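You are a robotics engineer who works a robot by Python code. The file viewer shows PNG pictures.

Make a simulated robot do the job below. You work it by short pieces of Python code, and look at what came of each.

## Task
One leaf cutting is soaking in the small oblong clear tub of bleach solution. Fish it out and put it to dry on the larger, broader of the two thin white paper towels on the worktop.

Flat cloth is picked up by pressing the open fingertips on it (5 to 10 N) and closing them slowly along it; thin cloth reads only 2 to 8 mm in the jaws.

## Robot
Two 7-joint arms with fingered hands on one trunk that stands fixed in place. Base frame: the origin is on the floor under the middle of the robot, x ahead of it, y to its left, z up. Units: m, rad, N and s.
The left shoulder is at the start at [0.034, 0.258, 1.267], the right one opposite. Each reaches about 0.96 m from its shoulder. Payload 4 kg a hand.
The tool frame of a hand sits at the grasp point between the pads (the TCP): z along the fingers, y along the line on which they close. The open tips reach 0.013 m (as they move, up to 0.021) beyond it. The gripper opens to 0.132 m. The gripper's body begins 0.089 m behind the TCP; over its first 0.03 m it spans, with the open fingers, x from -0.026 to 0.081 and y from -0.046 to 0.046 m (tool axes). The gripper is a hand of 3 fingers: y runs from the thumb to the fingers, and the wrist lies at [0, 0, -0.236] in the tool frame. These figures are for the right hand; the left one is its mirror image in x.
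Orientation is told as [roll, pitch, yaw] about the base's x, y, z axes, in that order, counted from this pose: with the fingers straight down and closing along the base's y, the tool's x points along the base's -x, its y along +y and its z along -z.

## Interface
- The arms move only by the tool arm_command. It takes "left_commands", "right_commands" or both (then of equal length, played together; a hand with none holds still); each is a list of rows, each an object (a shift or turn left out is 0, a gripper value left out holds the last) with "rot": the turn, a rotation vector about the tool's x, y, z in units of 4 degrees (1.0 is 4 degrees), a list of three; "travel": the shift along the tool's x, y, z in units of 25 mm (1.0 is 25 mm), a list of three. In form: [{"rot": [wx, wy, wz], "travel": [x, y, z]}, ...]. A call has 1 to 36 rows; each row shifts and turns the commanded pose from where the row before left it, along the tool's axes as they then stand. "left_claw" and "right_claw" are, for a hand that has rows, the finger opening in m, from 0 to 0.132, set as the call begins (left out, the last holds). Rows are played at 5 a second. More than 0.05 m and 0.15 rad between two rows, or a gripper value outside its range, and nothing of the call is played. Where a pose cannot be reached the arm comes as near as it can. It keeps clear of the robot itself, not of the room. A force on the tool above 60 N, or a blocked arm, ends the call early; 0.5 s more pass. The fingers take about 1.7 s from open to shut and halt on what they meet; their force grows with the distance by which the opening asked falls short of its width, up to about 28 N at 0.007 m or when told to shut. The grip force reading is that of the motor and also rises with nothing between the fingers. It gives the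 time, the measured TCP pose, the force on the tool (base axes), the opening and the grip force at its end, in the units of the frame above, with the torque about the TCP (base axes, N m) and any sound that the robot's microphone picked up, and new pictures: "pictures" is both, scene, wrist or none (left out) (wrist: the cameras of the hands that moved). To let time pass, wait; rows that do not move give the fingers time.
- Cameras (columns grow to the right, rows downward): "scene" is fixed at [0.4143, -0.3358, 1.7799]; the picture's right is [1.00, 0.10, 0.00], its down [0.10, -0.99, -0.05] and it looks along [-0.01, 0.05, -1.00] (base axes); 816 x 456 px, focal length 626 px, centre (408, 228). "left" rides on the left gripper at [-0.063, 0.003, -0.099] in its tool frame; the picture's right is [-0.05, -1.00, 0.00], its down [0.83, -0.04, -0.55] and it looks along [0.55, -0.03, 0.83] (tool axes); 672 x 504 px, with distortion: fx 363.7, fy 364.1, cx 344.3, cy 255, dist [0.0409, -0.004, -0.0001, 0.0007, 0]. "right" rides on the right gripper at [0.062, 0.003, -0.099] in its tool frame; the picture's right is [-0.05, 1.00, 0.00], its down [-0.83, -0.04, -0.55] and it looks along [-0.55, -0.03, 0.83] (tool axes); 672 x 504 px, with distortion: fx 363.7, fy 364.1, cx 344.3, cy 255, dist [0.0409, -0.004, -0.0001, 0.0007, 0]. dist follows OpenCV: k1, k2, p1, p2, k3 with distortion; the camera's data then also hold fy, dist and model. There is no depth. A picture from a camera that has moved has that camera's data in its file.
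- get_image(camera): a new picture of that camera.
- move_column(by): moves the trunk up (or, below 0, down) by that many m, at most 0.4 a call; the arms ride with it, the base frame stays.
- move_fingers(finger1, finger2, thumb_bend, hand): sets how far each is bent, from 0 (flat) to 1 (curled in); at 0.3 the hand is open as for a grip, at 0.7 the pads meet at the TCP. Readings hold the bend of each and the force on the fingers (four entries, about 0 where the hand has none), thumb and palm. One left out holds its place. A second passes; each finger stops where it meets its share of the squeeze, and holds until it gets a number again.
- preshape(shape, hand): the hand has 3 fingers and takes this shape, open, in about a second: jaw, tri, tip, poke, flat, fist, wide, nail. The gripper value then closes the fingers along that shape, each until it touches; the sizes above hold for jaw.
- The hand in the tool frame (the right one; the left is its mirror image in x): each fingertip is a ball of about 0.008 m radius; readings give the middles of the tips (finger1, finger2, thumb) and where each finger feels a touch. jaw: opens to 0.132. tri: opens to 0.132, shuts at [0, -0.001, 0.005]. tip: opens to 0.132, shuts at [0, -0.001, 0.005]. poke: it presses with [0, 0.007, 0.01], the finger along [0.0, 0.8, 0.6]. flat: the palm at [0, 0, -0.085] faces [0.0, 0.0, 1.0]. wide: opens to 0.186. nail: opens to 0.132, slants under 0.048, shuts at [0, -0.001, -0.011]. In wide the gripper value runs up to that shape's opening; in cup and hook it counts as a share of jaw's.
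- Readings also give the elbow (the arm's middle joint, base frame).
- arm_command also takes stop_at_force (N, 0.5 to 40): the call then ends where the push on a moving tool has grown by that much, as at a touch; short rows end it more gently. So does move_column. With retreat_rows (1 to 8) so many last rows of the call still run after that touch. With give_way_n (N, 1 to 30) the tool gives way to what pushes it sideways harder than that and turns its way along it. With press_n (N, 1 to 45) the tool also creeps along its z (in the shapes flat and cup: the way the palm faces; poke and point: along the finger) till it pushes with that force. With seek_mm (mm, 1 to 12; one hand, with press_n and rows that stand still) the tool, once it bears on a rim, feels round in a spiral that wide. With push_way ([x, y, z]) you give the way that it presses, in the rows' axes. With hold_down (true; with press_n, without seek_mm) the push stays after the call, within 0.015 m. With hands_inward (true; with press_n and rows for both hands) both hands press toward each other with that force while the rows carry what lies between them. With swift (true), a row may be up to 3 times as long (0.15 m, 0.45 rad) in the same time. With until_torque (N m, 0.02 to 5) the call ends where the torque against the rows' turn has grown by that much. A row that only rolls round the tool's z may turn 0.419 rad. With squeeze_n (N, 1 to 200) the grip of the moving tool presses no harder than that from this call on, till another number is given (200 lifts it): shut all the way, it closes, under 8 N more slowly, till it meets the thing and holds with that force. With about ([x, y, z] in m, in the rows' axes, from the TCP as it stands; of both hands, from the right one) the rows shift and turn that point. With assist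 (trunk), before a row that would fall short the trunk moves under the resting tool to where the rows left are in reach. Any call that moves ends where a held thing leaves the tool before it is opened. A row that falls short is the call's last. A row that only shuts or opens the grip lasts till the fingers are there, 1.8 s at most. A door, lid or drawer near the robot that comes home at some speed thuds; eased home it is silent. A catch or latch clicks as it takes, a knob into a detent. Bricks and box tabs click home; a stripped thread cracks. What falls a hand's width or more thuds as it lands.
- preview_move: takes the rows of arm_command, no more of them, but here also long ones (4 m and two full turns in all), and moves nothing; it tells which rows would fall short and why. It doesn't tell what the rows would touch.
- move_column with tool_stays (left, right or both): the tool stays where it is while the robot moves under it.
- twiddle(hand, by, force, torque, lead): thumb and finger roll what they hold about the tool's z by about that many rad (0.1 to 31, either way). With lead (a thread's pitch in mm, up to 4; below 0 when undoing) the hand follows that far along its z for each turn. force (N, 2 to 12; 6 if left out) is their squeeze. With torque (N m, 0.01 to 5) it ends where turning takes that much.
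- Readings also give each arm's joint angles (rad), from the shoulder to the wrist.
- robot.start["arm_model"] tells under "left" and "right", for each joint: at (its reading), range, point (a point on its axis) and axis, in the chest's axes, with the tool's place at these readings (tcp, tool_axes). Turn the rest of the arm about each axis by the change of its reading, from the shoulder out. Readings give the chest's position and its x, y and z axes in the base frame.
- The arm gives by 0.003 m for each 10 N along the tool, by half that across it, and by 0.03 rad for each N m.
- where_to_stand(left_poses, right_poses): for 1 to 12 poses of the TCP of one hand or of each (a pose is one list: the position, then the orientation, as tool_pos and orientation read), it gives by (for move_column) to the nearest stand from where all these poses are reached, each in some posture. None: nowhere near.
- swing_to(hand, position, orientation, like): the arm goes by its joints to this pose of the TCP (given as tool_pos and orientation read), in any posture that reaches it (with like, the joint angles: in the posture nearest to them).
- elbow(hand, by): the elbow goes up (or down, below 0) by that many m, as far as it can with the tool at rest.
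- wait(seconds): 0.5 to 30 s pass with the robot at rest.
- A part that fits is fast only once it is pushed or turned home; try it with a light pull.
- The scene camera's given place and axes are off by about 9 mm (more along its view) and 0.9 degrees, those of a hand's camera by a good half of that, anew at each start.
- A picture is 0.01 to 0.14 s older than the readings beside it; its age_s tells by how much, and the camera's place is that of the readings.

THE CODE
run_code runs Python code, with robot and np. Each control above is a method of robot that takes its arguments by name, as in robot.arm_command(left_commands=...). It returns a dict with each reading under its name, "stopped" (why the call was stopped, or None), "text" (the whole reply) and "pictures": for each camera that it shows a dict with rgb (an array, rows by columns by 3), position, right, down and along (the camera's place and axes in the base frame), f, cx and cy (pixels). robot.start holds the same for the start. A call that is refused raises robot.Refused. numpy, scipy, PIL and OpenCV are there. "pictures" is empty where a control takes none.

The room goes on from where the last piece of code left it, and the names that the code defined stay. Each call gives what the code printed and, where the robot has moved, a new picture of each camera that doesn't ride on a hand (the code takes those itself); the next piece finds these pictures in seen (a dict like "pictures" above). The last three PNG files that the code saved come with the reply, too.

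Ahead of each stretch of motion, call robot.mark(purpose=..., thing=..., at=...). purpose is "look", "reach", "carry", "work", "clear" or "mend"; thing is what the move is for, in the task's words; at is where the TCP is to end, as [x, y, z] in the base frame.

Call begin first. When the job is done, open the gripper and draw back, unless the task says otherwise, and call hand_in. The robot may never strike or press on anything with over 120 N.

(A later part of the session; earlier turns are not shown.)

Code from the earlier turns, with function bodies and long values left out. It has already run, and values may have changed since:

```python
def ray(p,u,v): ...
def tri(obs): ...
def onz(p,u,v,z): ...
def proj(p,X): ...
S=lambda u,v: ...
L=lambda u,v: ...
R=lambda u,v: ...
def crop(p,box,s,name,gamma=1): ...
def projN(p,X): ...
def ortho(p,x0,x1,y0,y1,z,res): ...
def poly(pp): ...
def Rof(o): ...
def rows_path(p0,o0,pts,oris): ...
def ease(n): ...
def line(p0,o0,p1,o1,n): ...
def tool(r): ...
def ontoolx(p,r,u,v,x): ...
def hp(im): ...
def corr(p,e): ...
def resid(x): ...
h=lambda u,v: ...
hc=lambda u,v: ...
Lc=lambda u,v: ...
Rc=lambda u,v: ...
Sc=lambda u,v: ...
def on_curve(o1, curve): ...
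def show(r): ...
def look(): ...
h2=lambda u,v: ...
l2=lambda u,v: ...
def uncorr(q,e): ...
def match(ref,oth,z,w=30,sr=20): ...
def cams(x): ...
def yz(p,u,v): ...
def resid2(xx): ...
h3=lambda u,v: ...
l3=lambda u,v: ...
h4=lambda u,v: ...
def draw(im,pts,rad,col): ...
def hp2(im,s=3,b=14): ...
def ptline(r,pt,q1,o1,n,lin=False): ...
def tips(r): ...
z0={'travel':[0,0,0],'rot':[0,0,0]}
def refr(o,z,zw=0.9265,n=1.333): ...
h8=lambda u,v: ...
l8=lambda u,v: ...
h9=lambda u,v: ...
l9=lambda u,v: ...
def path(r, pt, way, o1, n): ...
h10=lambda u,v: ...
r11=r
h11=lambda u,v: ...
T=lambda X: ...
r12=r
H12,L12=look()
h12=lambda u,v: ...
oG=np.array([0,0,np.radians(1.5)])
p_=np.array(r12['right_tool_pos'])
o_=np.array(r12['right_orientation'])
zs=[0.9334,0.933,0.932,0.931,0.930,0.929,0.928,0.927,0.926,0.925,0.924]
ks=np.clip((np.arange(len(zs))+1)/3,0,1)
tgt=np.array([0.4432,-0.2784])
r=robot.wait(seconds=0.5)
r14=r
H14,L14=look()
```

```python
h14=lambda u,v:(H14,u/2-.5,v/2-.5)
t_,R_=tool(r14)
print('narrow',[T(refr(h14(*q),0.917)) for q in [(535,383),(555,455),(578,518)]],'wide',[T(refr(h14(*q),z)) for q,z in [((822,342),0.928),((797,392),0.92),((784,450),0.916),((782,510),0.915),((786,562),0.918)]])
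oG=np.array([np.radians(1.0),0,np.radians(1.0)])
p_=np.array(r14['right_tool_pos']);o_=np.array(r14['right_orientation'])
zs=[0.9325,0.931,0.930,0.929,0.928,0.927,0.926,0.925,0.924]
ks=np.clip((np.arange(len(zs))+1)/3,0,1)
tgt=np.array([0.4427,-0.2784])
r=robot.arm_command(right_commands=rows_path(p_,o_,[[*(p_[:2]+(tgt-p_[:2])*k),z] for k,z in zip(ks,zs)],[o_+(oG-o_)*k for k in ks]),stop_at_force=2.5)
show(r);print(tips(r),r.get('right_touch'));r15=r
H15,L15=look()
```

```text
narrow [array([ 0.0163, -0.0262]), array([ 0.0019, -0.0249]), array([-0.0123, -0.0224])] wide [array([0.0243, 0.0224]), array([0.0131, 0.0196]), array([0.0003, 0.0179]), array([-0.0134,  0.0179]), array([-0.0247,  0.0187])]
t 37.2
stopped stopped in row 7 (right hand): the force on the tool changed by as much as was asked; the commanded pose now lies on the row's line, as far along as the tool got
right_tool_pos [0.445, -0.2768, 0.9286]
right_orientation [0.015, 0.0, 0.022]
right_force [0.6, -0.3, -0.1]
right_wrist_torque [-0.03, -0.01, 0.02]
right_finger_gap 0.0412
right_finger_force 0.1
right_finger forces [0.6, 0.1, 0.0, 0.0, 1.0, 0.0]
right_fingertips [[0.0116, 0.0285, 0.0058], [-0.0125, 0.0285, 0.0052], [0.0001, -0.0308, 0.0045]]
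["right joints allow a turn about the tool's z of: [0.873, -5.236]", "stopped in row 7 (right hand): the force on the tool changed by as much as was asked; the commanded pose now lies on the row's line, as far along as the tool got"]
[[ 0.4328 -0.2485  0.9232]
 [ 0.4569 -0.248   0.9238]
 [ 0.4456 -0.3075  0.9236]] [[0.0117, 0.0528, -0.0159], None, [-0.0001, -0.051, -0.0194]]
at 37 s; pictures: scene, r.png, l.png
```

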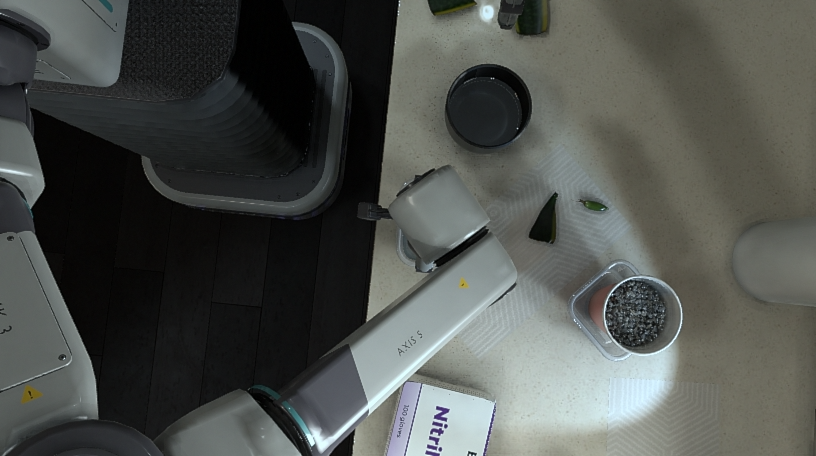

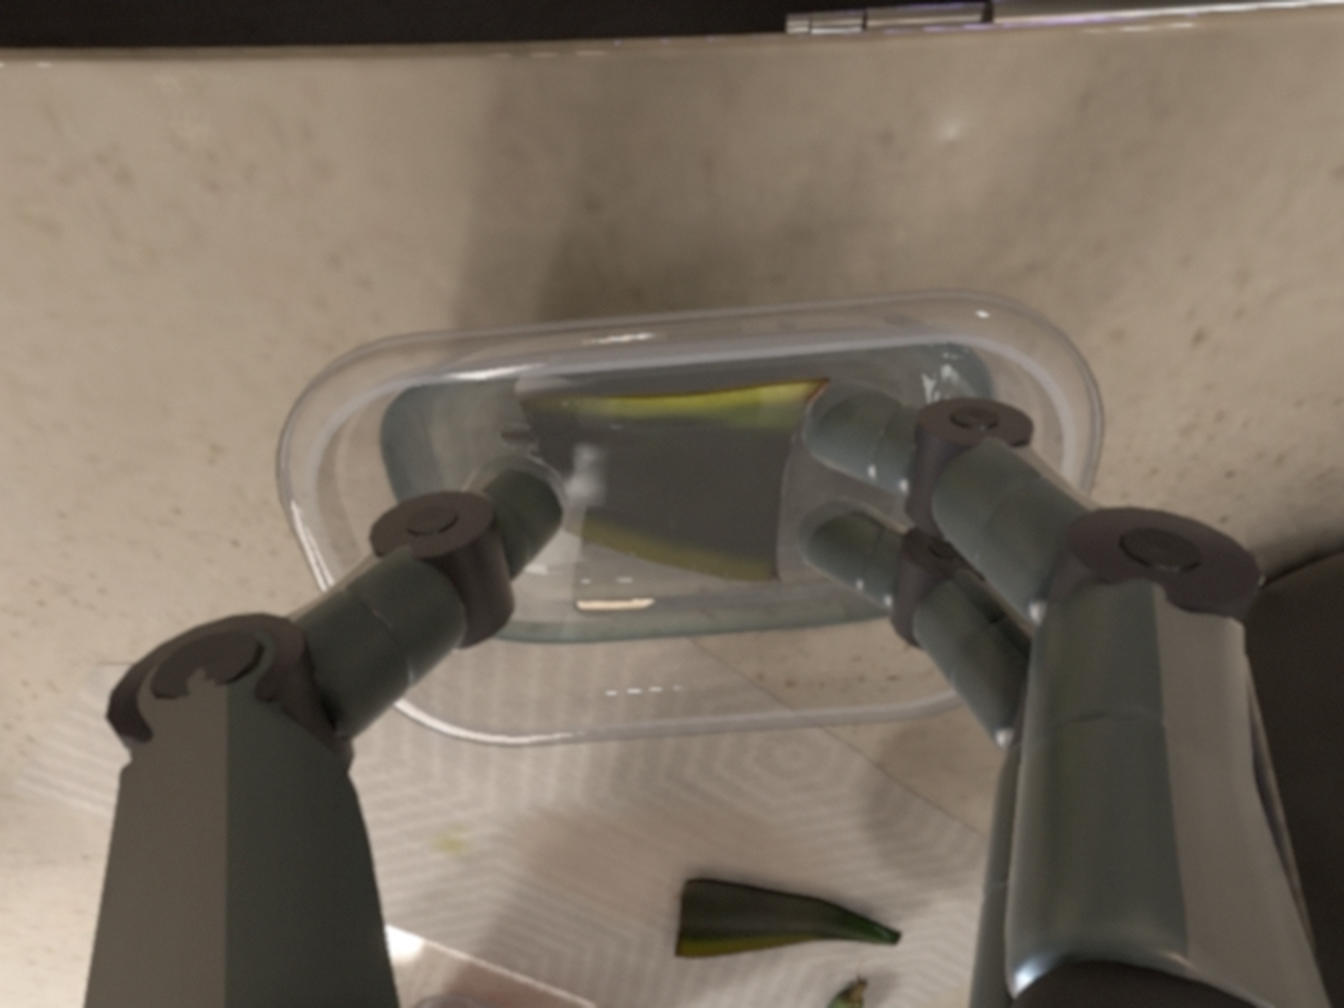

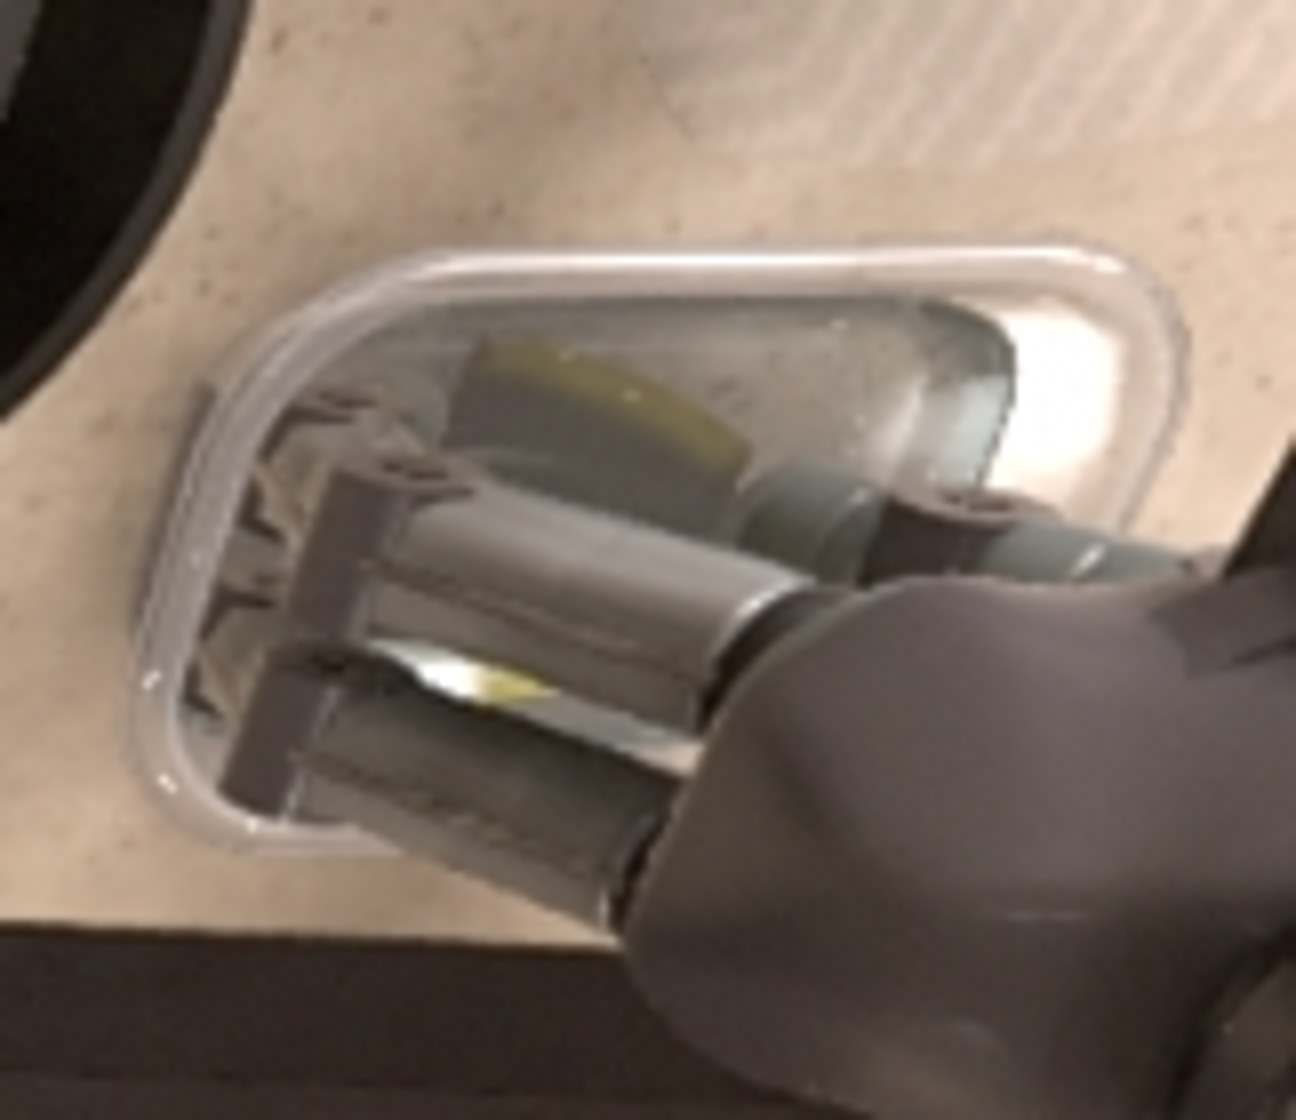

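```python
dn=lambda mm:{'travel':[0,0,mm/25],'rot':[0,0,0]}
r=robot.arm_command(right_commands=[dn(1.0),dn(1.2)])
print(r['stopped'],r['right_force'],r['right_finger forces'],tips(r),r.get('right_touch'))
r=robot.arm_command(right_commands=[dn(0.4),dn(0.4),z0,z0,z0],right_claw=0.0,squeeze_n=4)
show(r);print(tips(r),r.get('right_touch'));r16=r
H16,L16=look()
```

```text
None [0.6, 0.7, 5.0] [3.3, 0.8, 0.0, 0.0, 5.0, 0.0] [[ 0.4321 -0.2493  0.9216]
 [ 0.4558 -0.248   0.9219]
 [ 0.4441 -0.3052  0.9219]] [[0.0121, 0.053, -0.0165], [-0.0142, 0.0529, -0.0183], [-0.0006, -0.051, -0.021]]
t 39.5
stopped None
right_tool_pos [0.4439, -0.2772, 0.9264]
right_orientation [0.016, -0.001, 0.02]
right_force [-0.5, -0.2, 2.7]
right_wrist_torque [-0.09, -0.03, 0.0]
right_finger_gap 0.0373
right_finger_force 3.7
right_finger forces [1.8, 1.5, 0.0, 0.1, 4.2, 0.0]
right_fingertips [[0.012, 0.0255, 0.0051], [-0.0127, 0.0226, 0.0047], [0.0, -0.0302, 0.0034]]
["right joints allow a turn about the tool's z of: [0.873, -5.236]"]
[[ 0.4314 -0.2519  0.9217]
 [ 0.4561 -0.2543  0.9221]
 [ 0.4445 -0.3073  0.9225]] [[0.0129, 0.0186, 0.0047], [-0.0115, 0.0171, 0.0094], [0.0005, -0.027, 0.01]]
at 40 s; pictures: scene, r.png, l.png
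```

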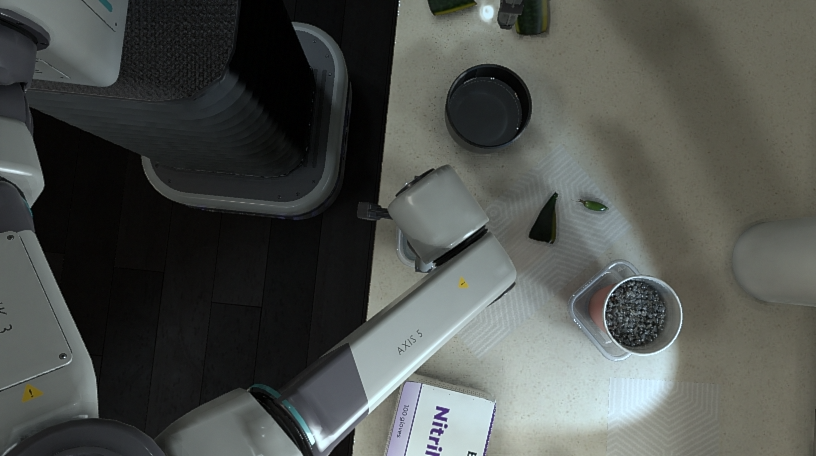

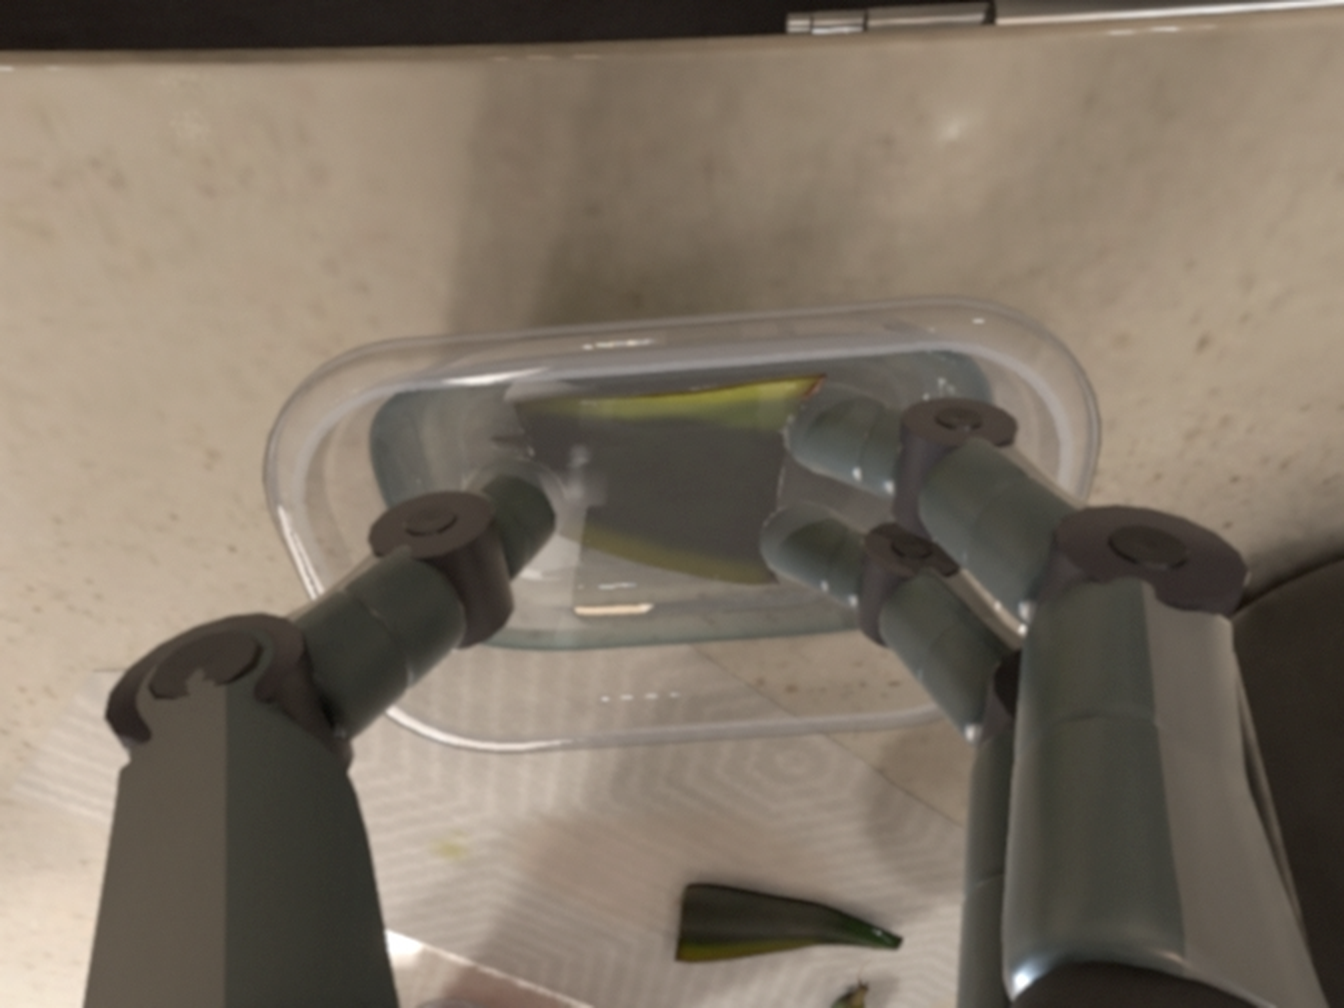

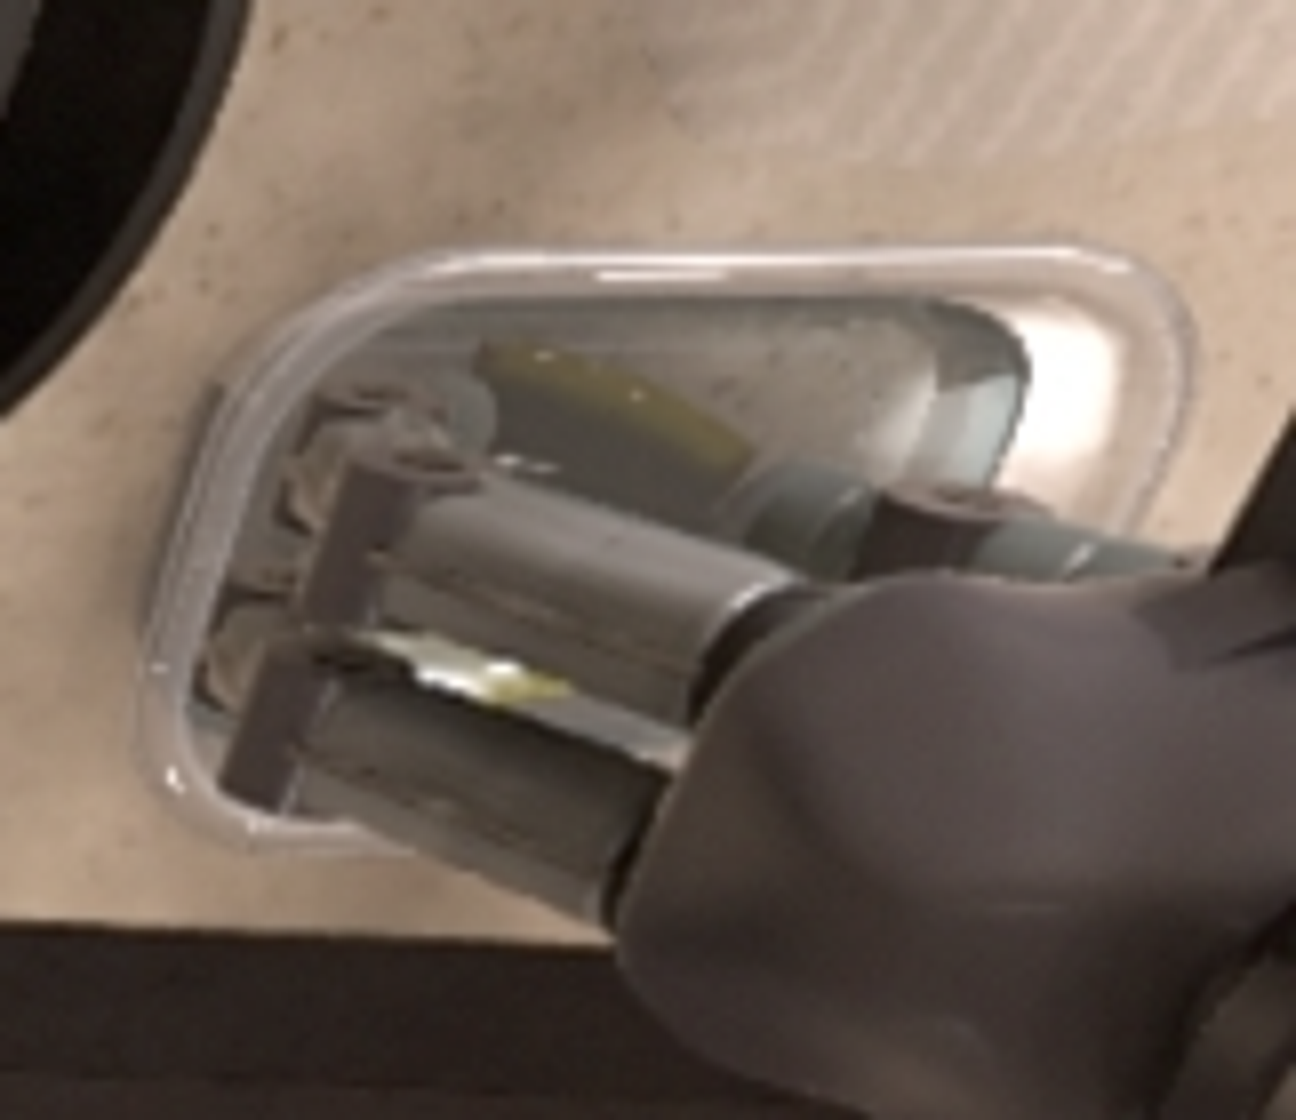

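```python
robot.mark(purpose='carry',thing='leaf cutting',at=[0.548,-0.345,0.922])
r=robot.arm_command(right_commands=[dn(-1.5),dn(-2),dn(-2.5),dn(-3),dn(-3)],right_claw=0.030)
show(r);print(tips(r),r.get('right_touch'));r17=r
H17,L17=look()
```

```text
t 40.9
stopped stopped in row 5 (right hand): the held thing left the tool; the commanded pose is now the measured one
right_tool_pos [0.4433, -0.2789, 0.9333]
right_orientation [0.018, 0.002, 0.024]
right_force [0.0, -0.1, 0.0]
right_wrist_torque [0.03, 0.0, -0.01]
right_finger_gap 0.0281
right_finger_force 4.2
right_finger forces [0.0, 0.1, 0.0, 0.1, 0.0, 0.0]
right_fingertips [[0.0116, 0.0207, 0.0053], [-0.0127, 0.0176, 0.0046], [0.0001, -0.0232, 0.0036]]
["right joints allow a turn about the tool's z of: [0.873, -5.236]", 'stopped in row 5 (right hand): the held thing left the tool; the commanded pose is now the measured one']
[[ 0.4312 -0.2584  0.9284]
 [ 0.4556 -0.2609  0.929 ]
 [ 0.4437 -0.302   0.9293]] None
at 41 s; pictures: scene, r.png, l.png
```

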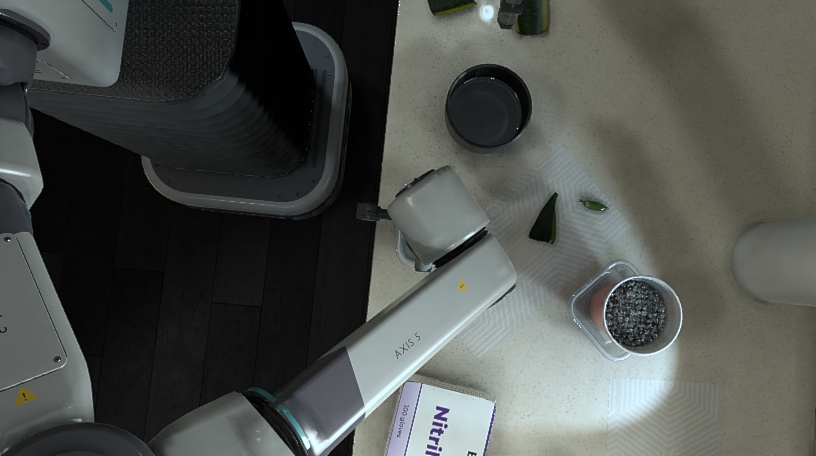

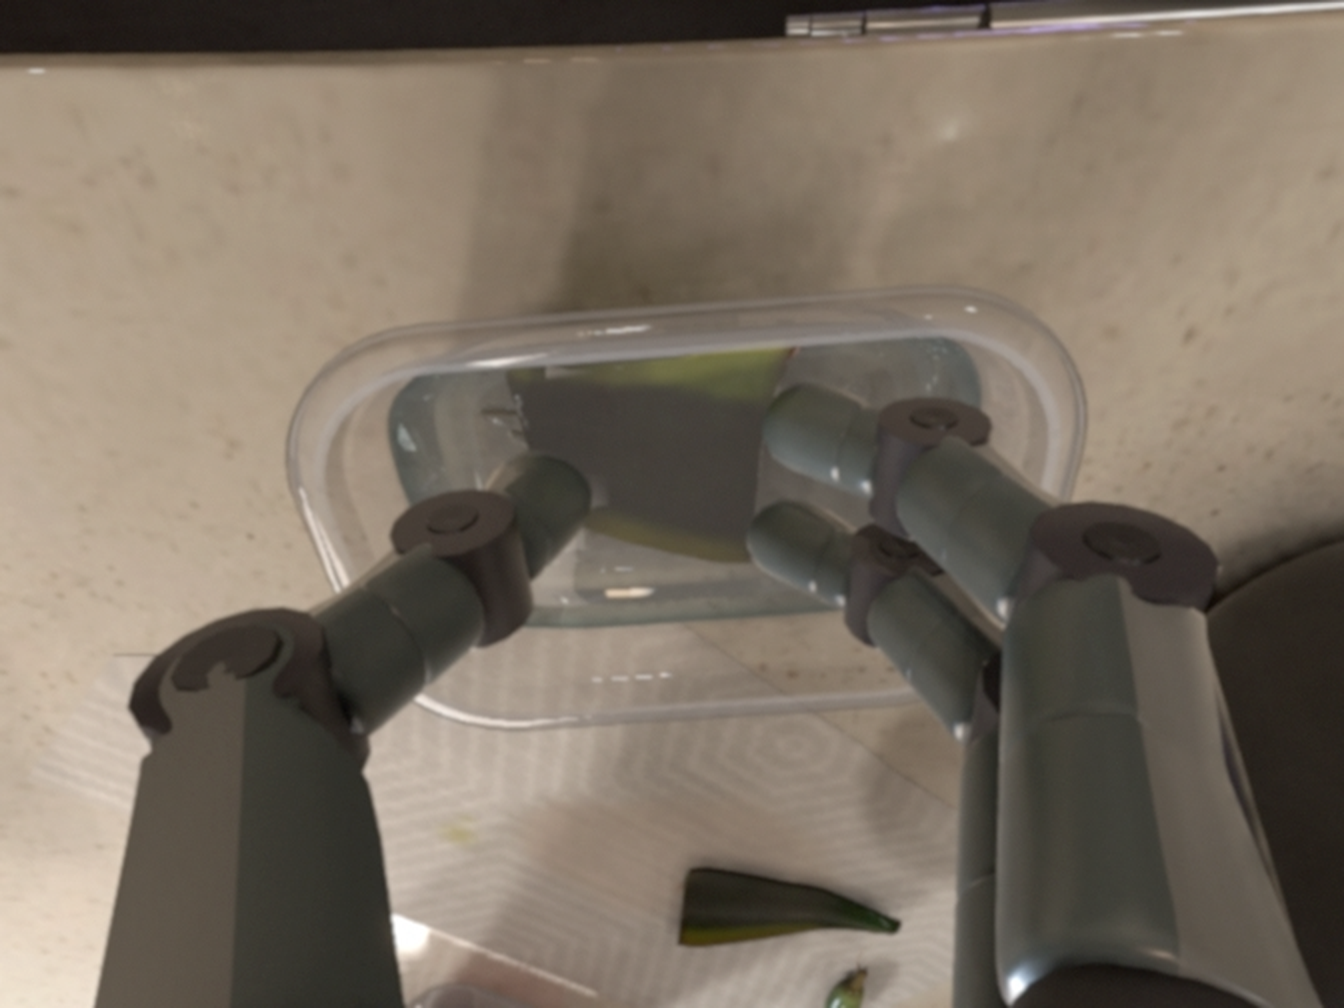

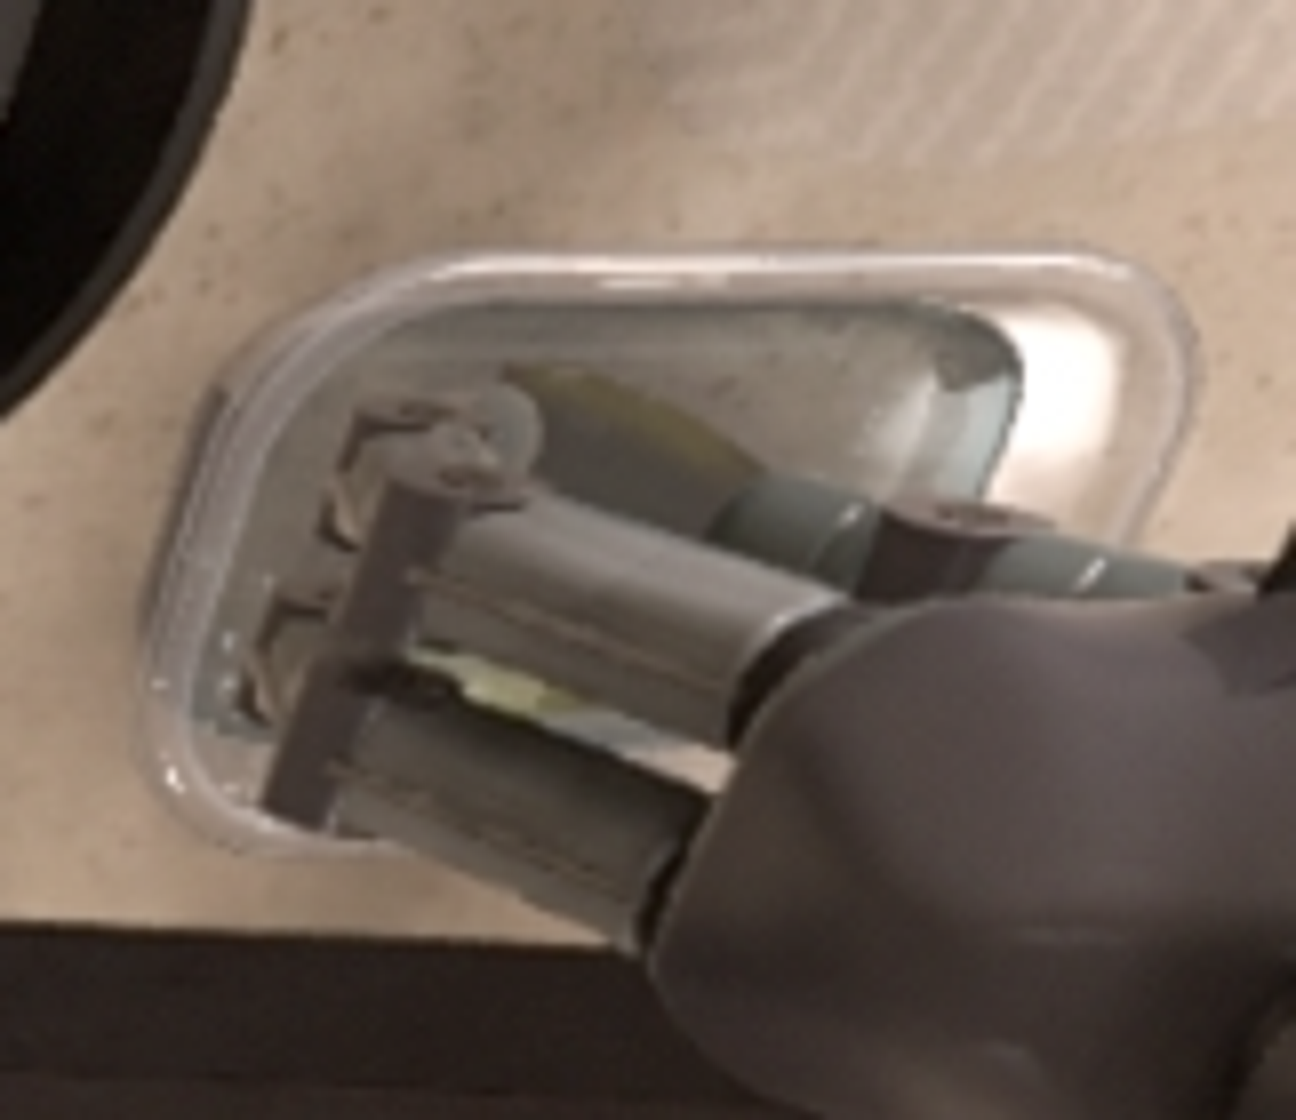

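```python
robot.mark(purpose='mend',thing='leaf cutting in the tub',at=[0.444,-0.31,0.972])
r=robot.arm_command(right_commands=path(r17,np.zeros(3),[[0.4433,-0.28,0.965],[0.444,-0.31,0.973]],[np.radians(-2),0,np.radians(3)],6))
show(r);r18=r
H18,L18=look()
crop(H18,(230,100,560,320),5,'r2.png',0.7)
```

```text
t 41.9
stopped stopped in row 3 (right hand): the held thing left the tool; the commanded pose is now the measured one
right_tool_pos [0.4434, -0.2778, 0.9368]
right_orientation [0.018, 0.004, 0.024]
right_force [0.3, 0.7, -0.6]
right_wrist_torque [0.0, 0.02, 0.0]
right_finger_gap 0.0291
right_finger_force 0.1
right_finger forces [0.1, 0.0, 0.1, 0.0, 0.1, 0.1]
right_fingertips [[0.0112, 0.0239, 0.0053], [-0.0124, 0.0225, 0.0046], [0.0003, -0.0242, 0.0042]]
["right joints allow a turn about the tool's z of: [0.873, -5.236]", 'stopped in row 3 (right hand): the held thing left the tool; the commanded pose is now the measured one']
at 42 s; pictures: scene, r.png, l.png, r2.png
```

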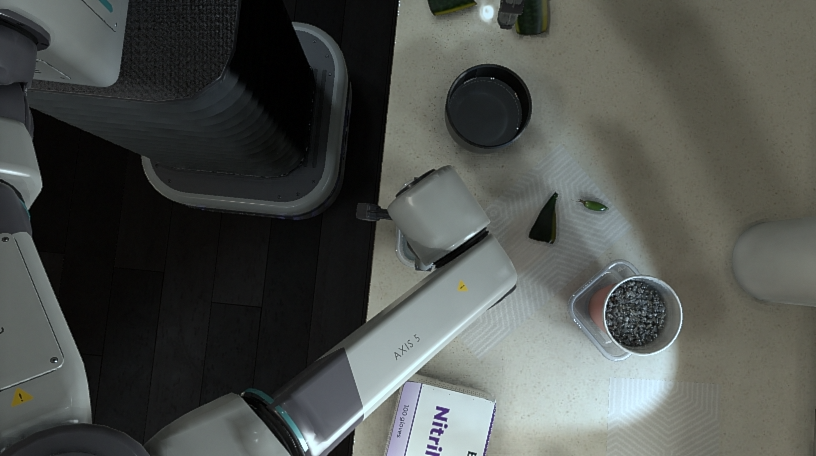

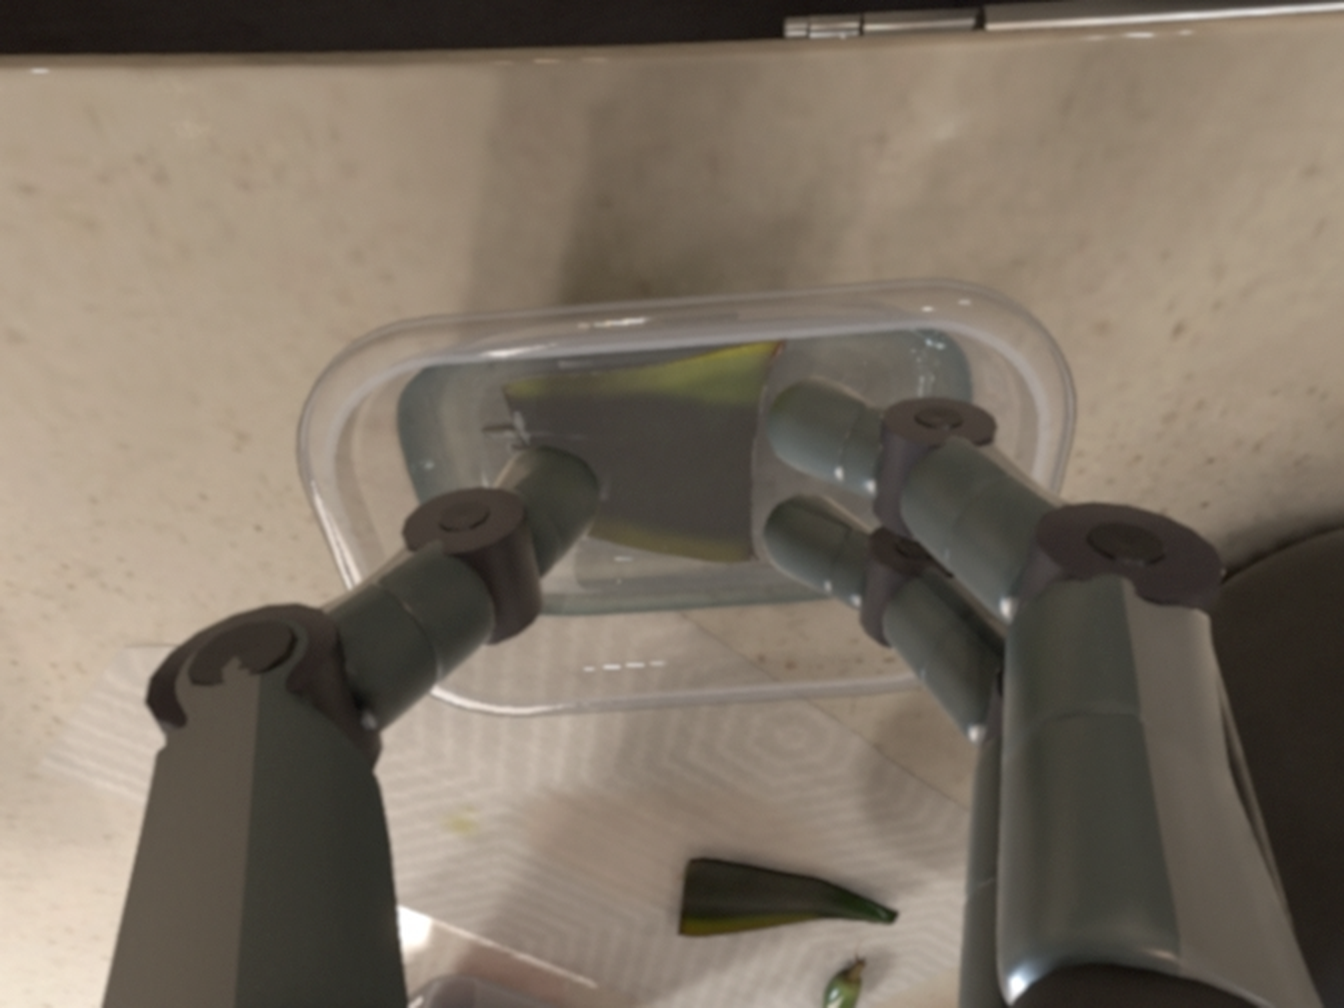

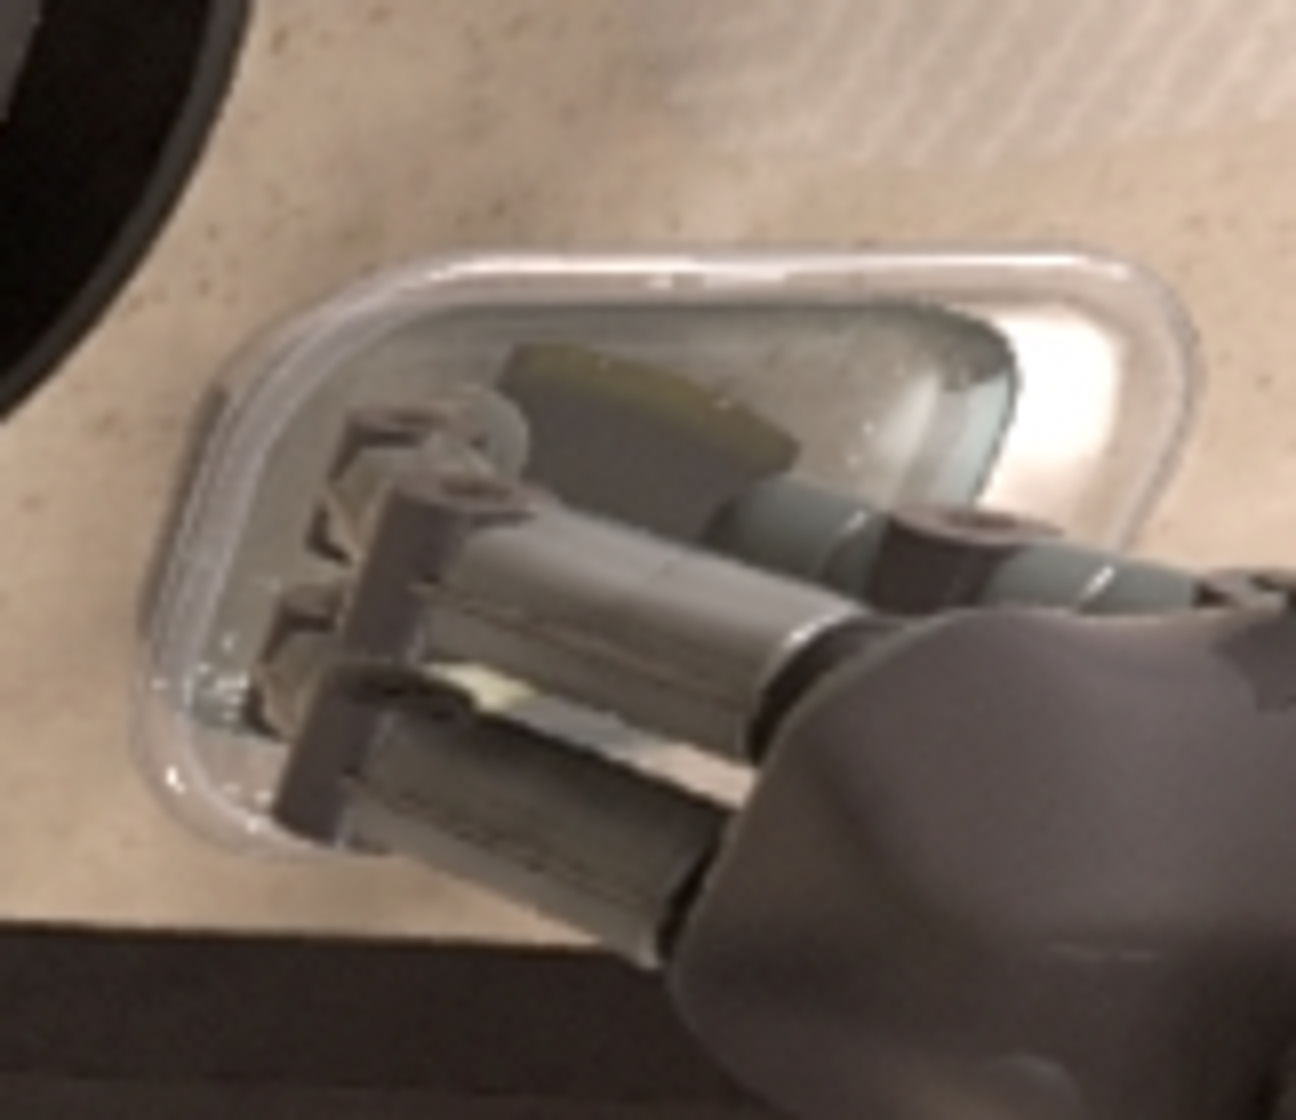

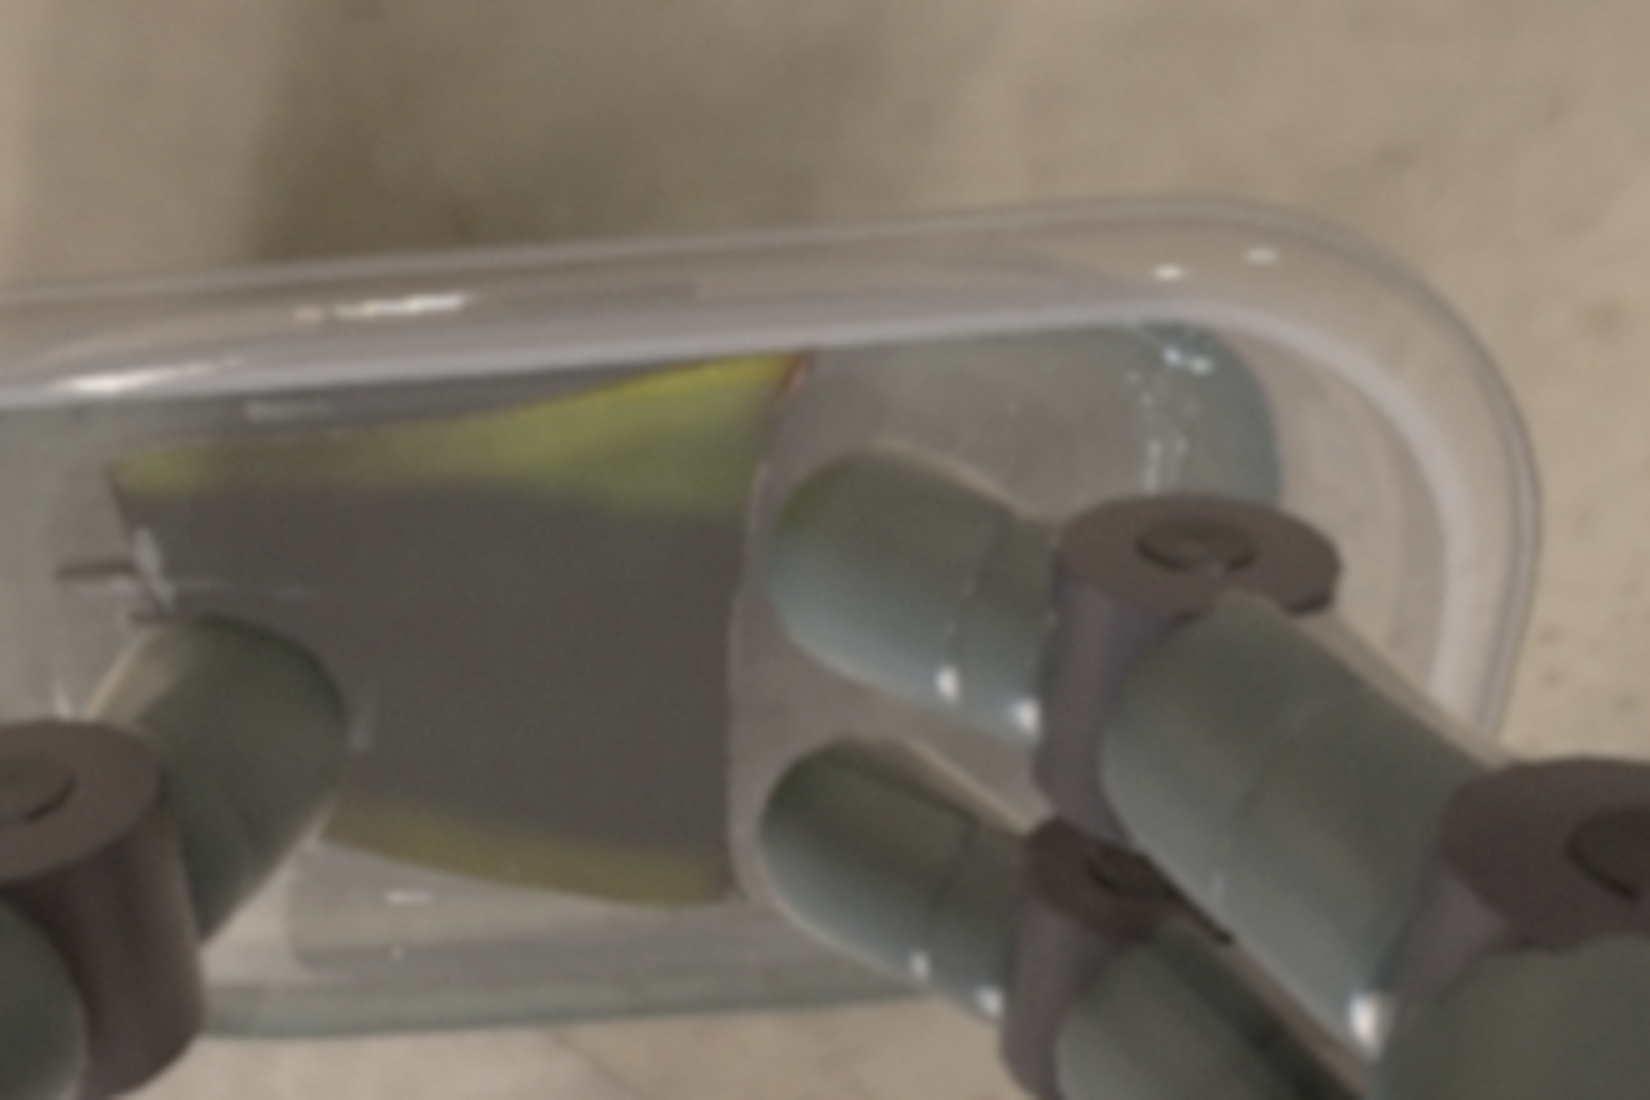

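```python
h18=lambda u,v:(H18,u/2-.5,v/2-.5);l18=lambda u,v:(L18,510+u/8-.5,80+v/8-.5)
print('BL',refr(h18(502,388),0.9195),'mid',refr(h18(522,440),0.917),'BR',refr(l18(797,443),0.917),'TL',onz(*h18(786,341),0.928),'TR',refr(h18(754,556),0.918),refr(l18(515,346),0.918))
print('rim inner',[onz(*h18(*q),0.946)[:2] for q in [(332,470),(352,540),(1040,420),(690,340),(600,698)]])
oP=[np.radians(-3),0,np.radians(5)]
r=robot.arm_command(right_commands=path(r18,np.zeros(3),[[0.4433,-0.28,0.97],[0.4455,-0.336,0.974]],oP,6))
print(r['stopped'])
if r['stopped'] is None:
    r=robot.preshape(shape='flat',hand='right')
show(r);print(tips(r));r19=r
H19,L19=look()
```

```text
BL [ 0.4286 -0.3116  0.9195] mid [ 0.4398 -0.3102  0.917 ] BR [ 0.4575 -0.3069  0.917 ] TL [ 0.4195 -0.2627  0.928 ] TR [ 0.4682 -0.2663  0.918 ] [ 0.4683 -0.2652  0.918 ]
rim inner [array([ 0.4303, -0.3323]), array([ 0.443, -0.333]), array([ 0.4264, -0.2279]), array([ 0.4122, -0.2785]), array([ 0.4811, -0.2975])]
None
t 44.3
stopped None
right_tool_pos [0.4468, -0.3364, 0.9744]
right_orientation [-0.054, 0.0, 0.085]
right_force [-0.5, -0.5, 0.5]
right_wrist_torque [0.01, -0.06, 0.04]
right_finger_gap 0.0
right_finger_force 0.1
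right_finger forces [0.0, 0.1, 0.0, 0.1, 0.0, 0.1]
right_fingertips [[0.0118, 0.0225, 0.0163], [-0.0119, 0.0213, 0.0159], [-0.0005, 0.0197, 0.0032]]
[]
[[ 0.4332 -0.3159  0.9569]
 [ 0.4569 -0.3151  0.9574]
 [ 0.4456 -0.3169  0.9701]]
at 44 s; pictures: scene, r.png, l.png
```

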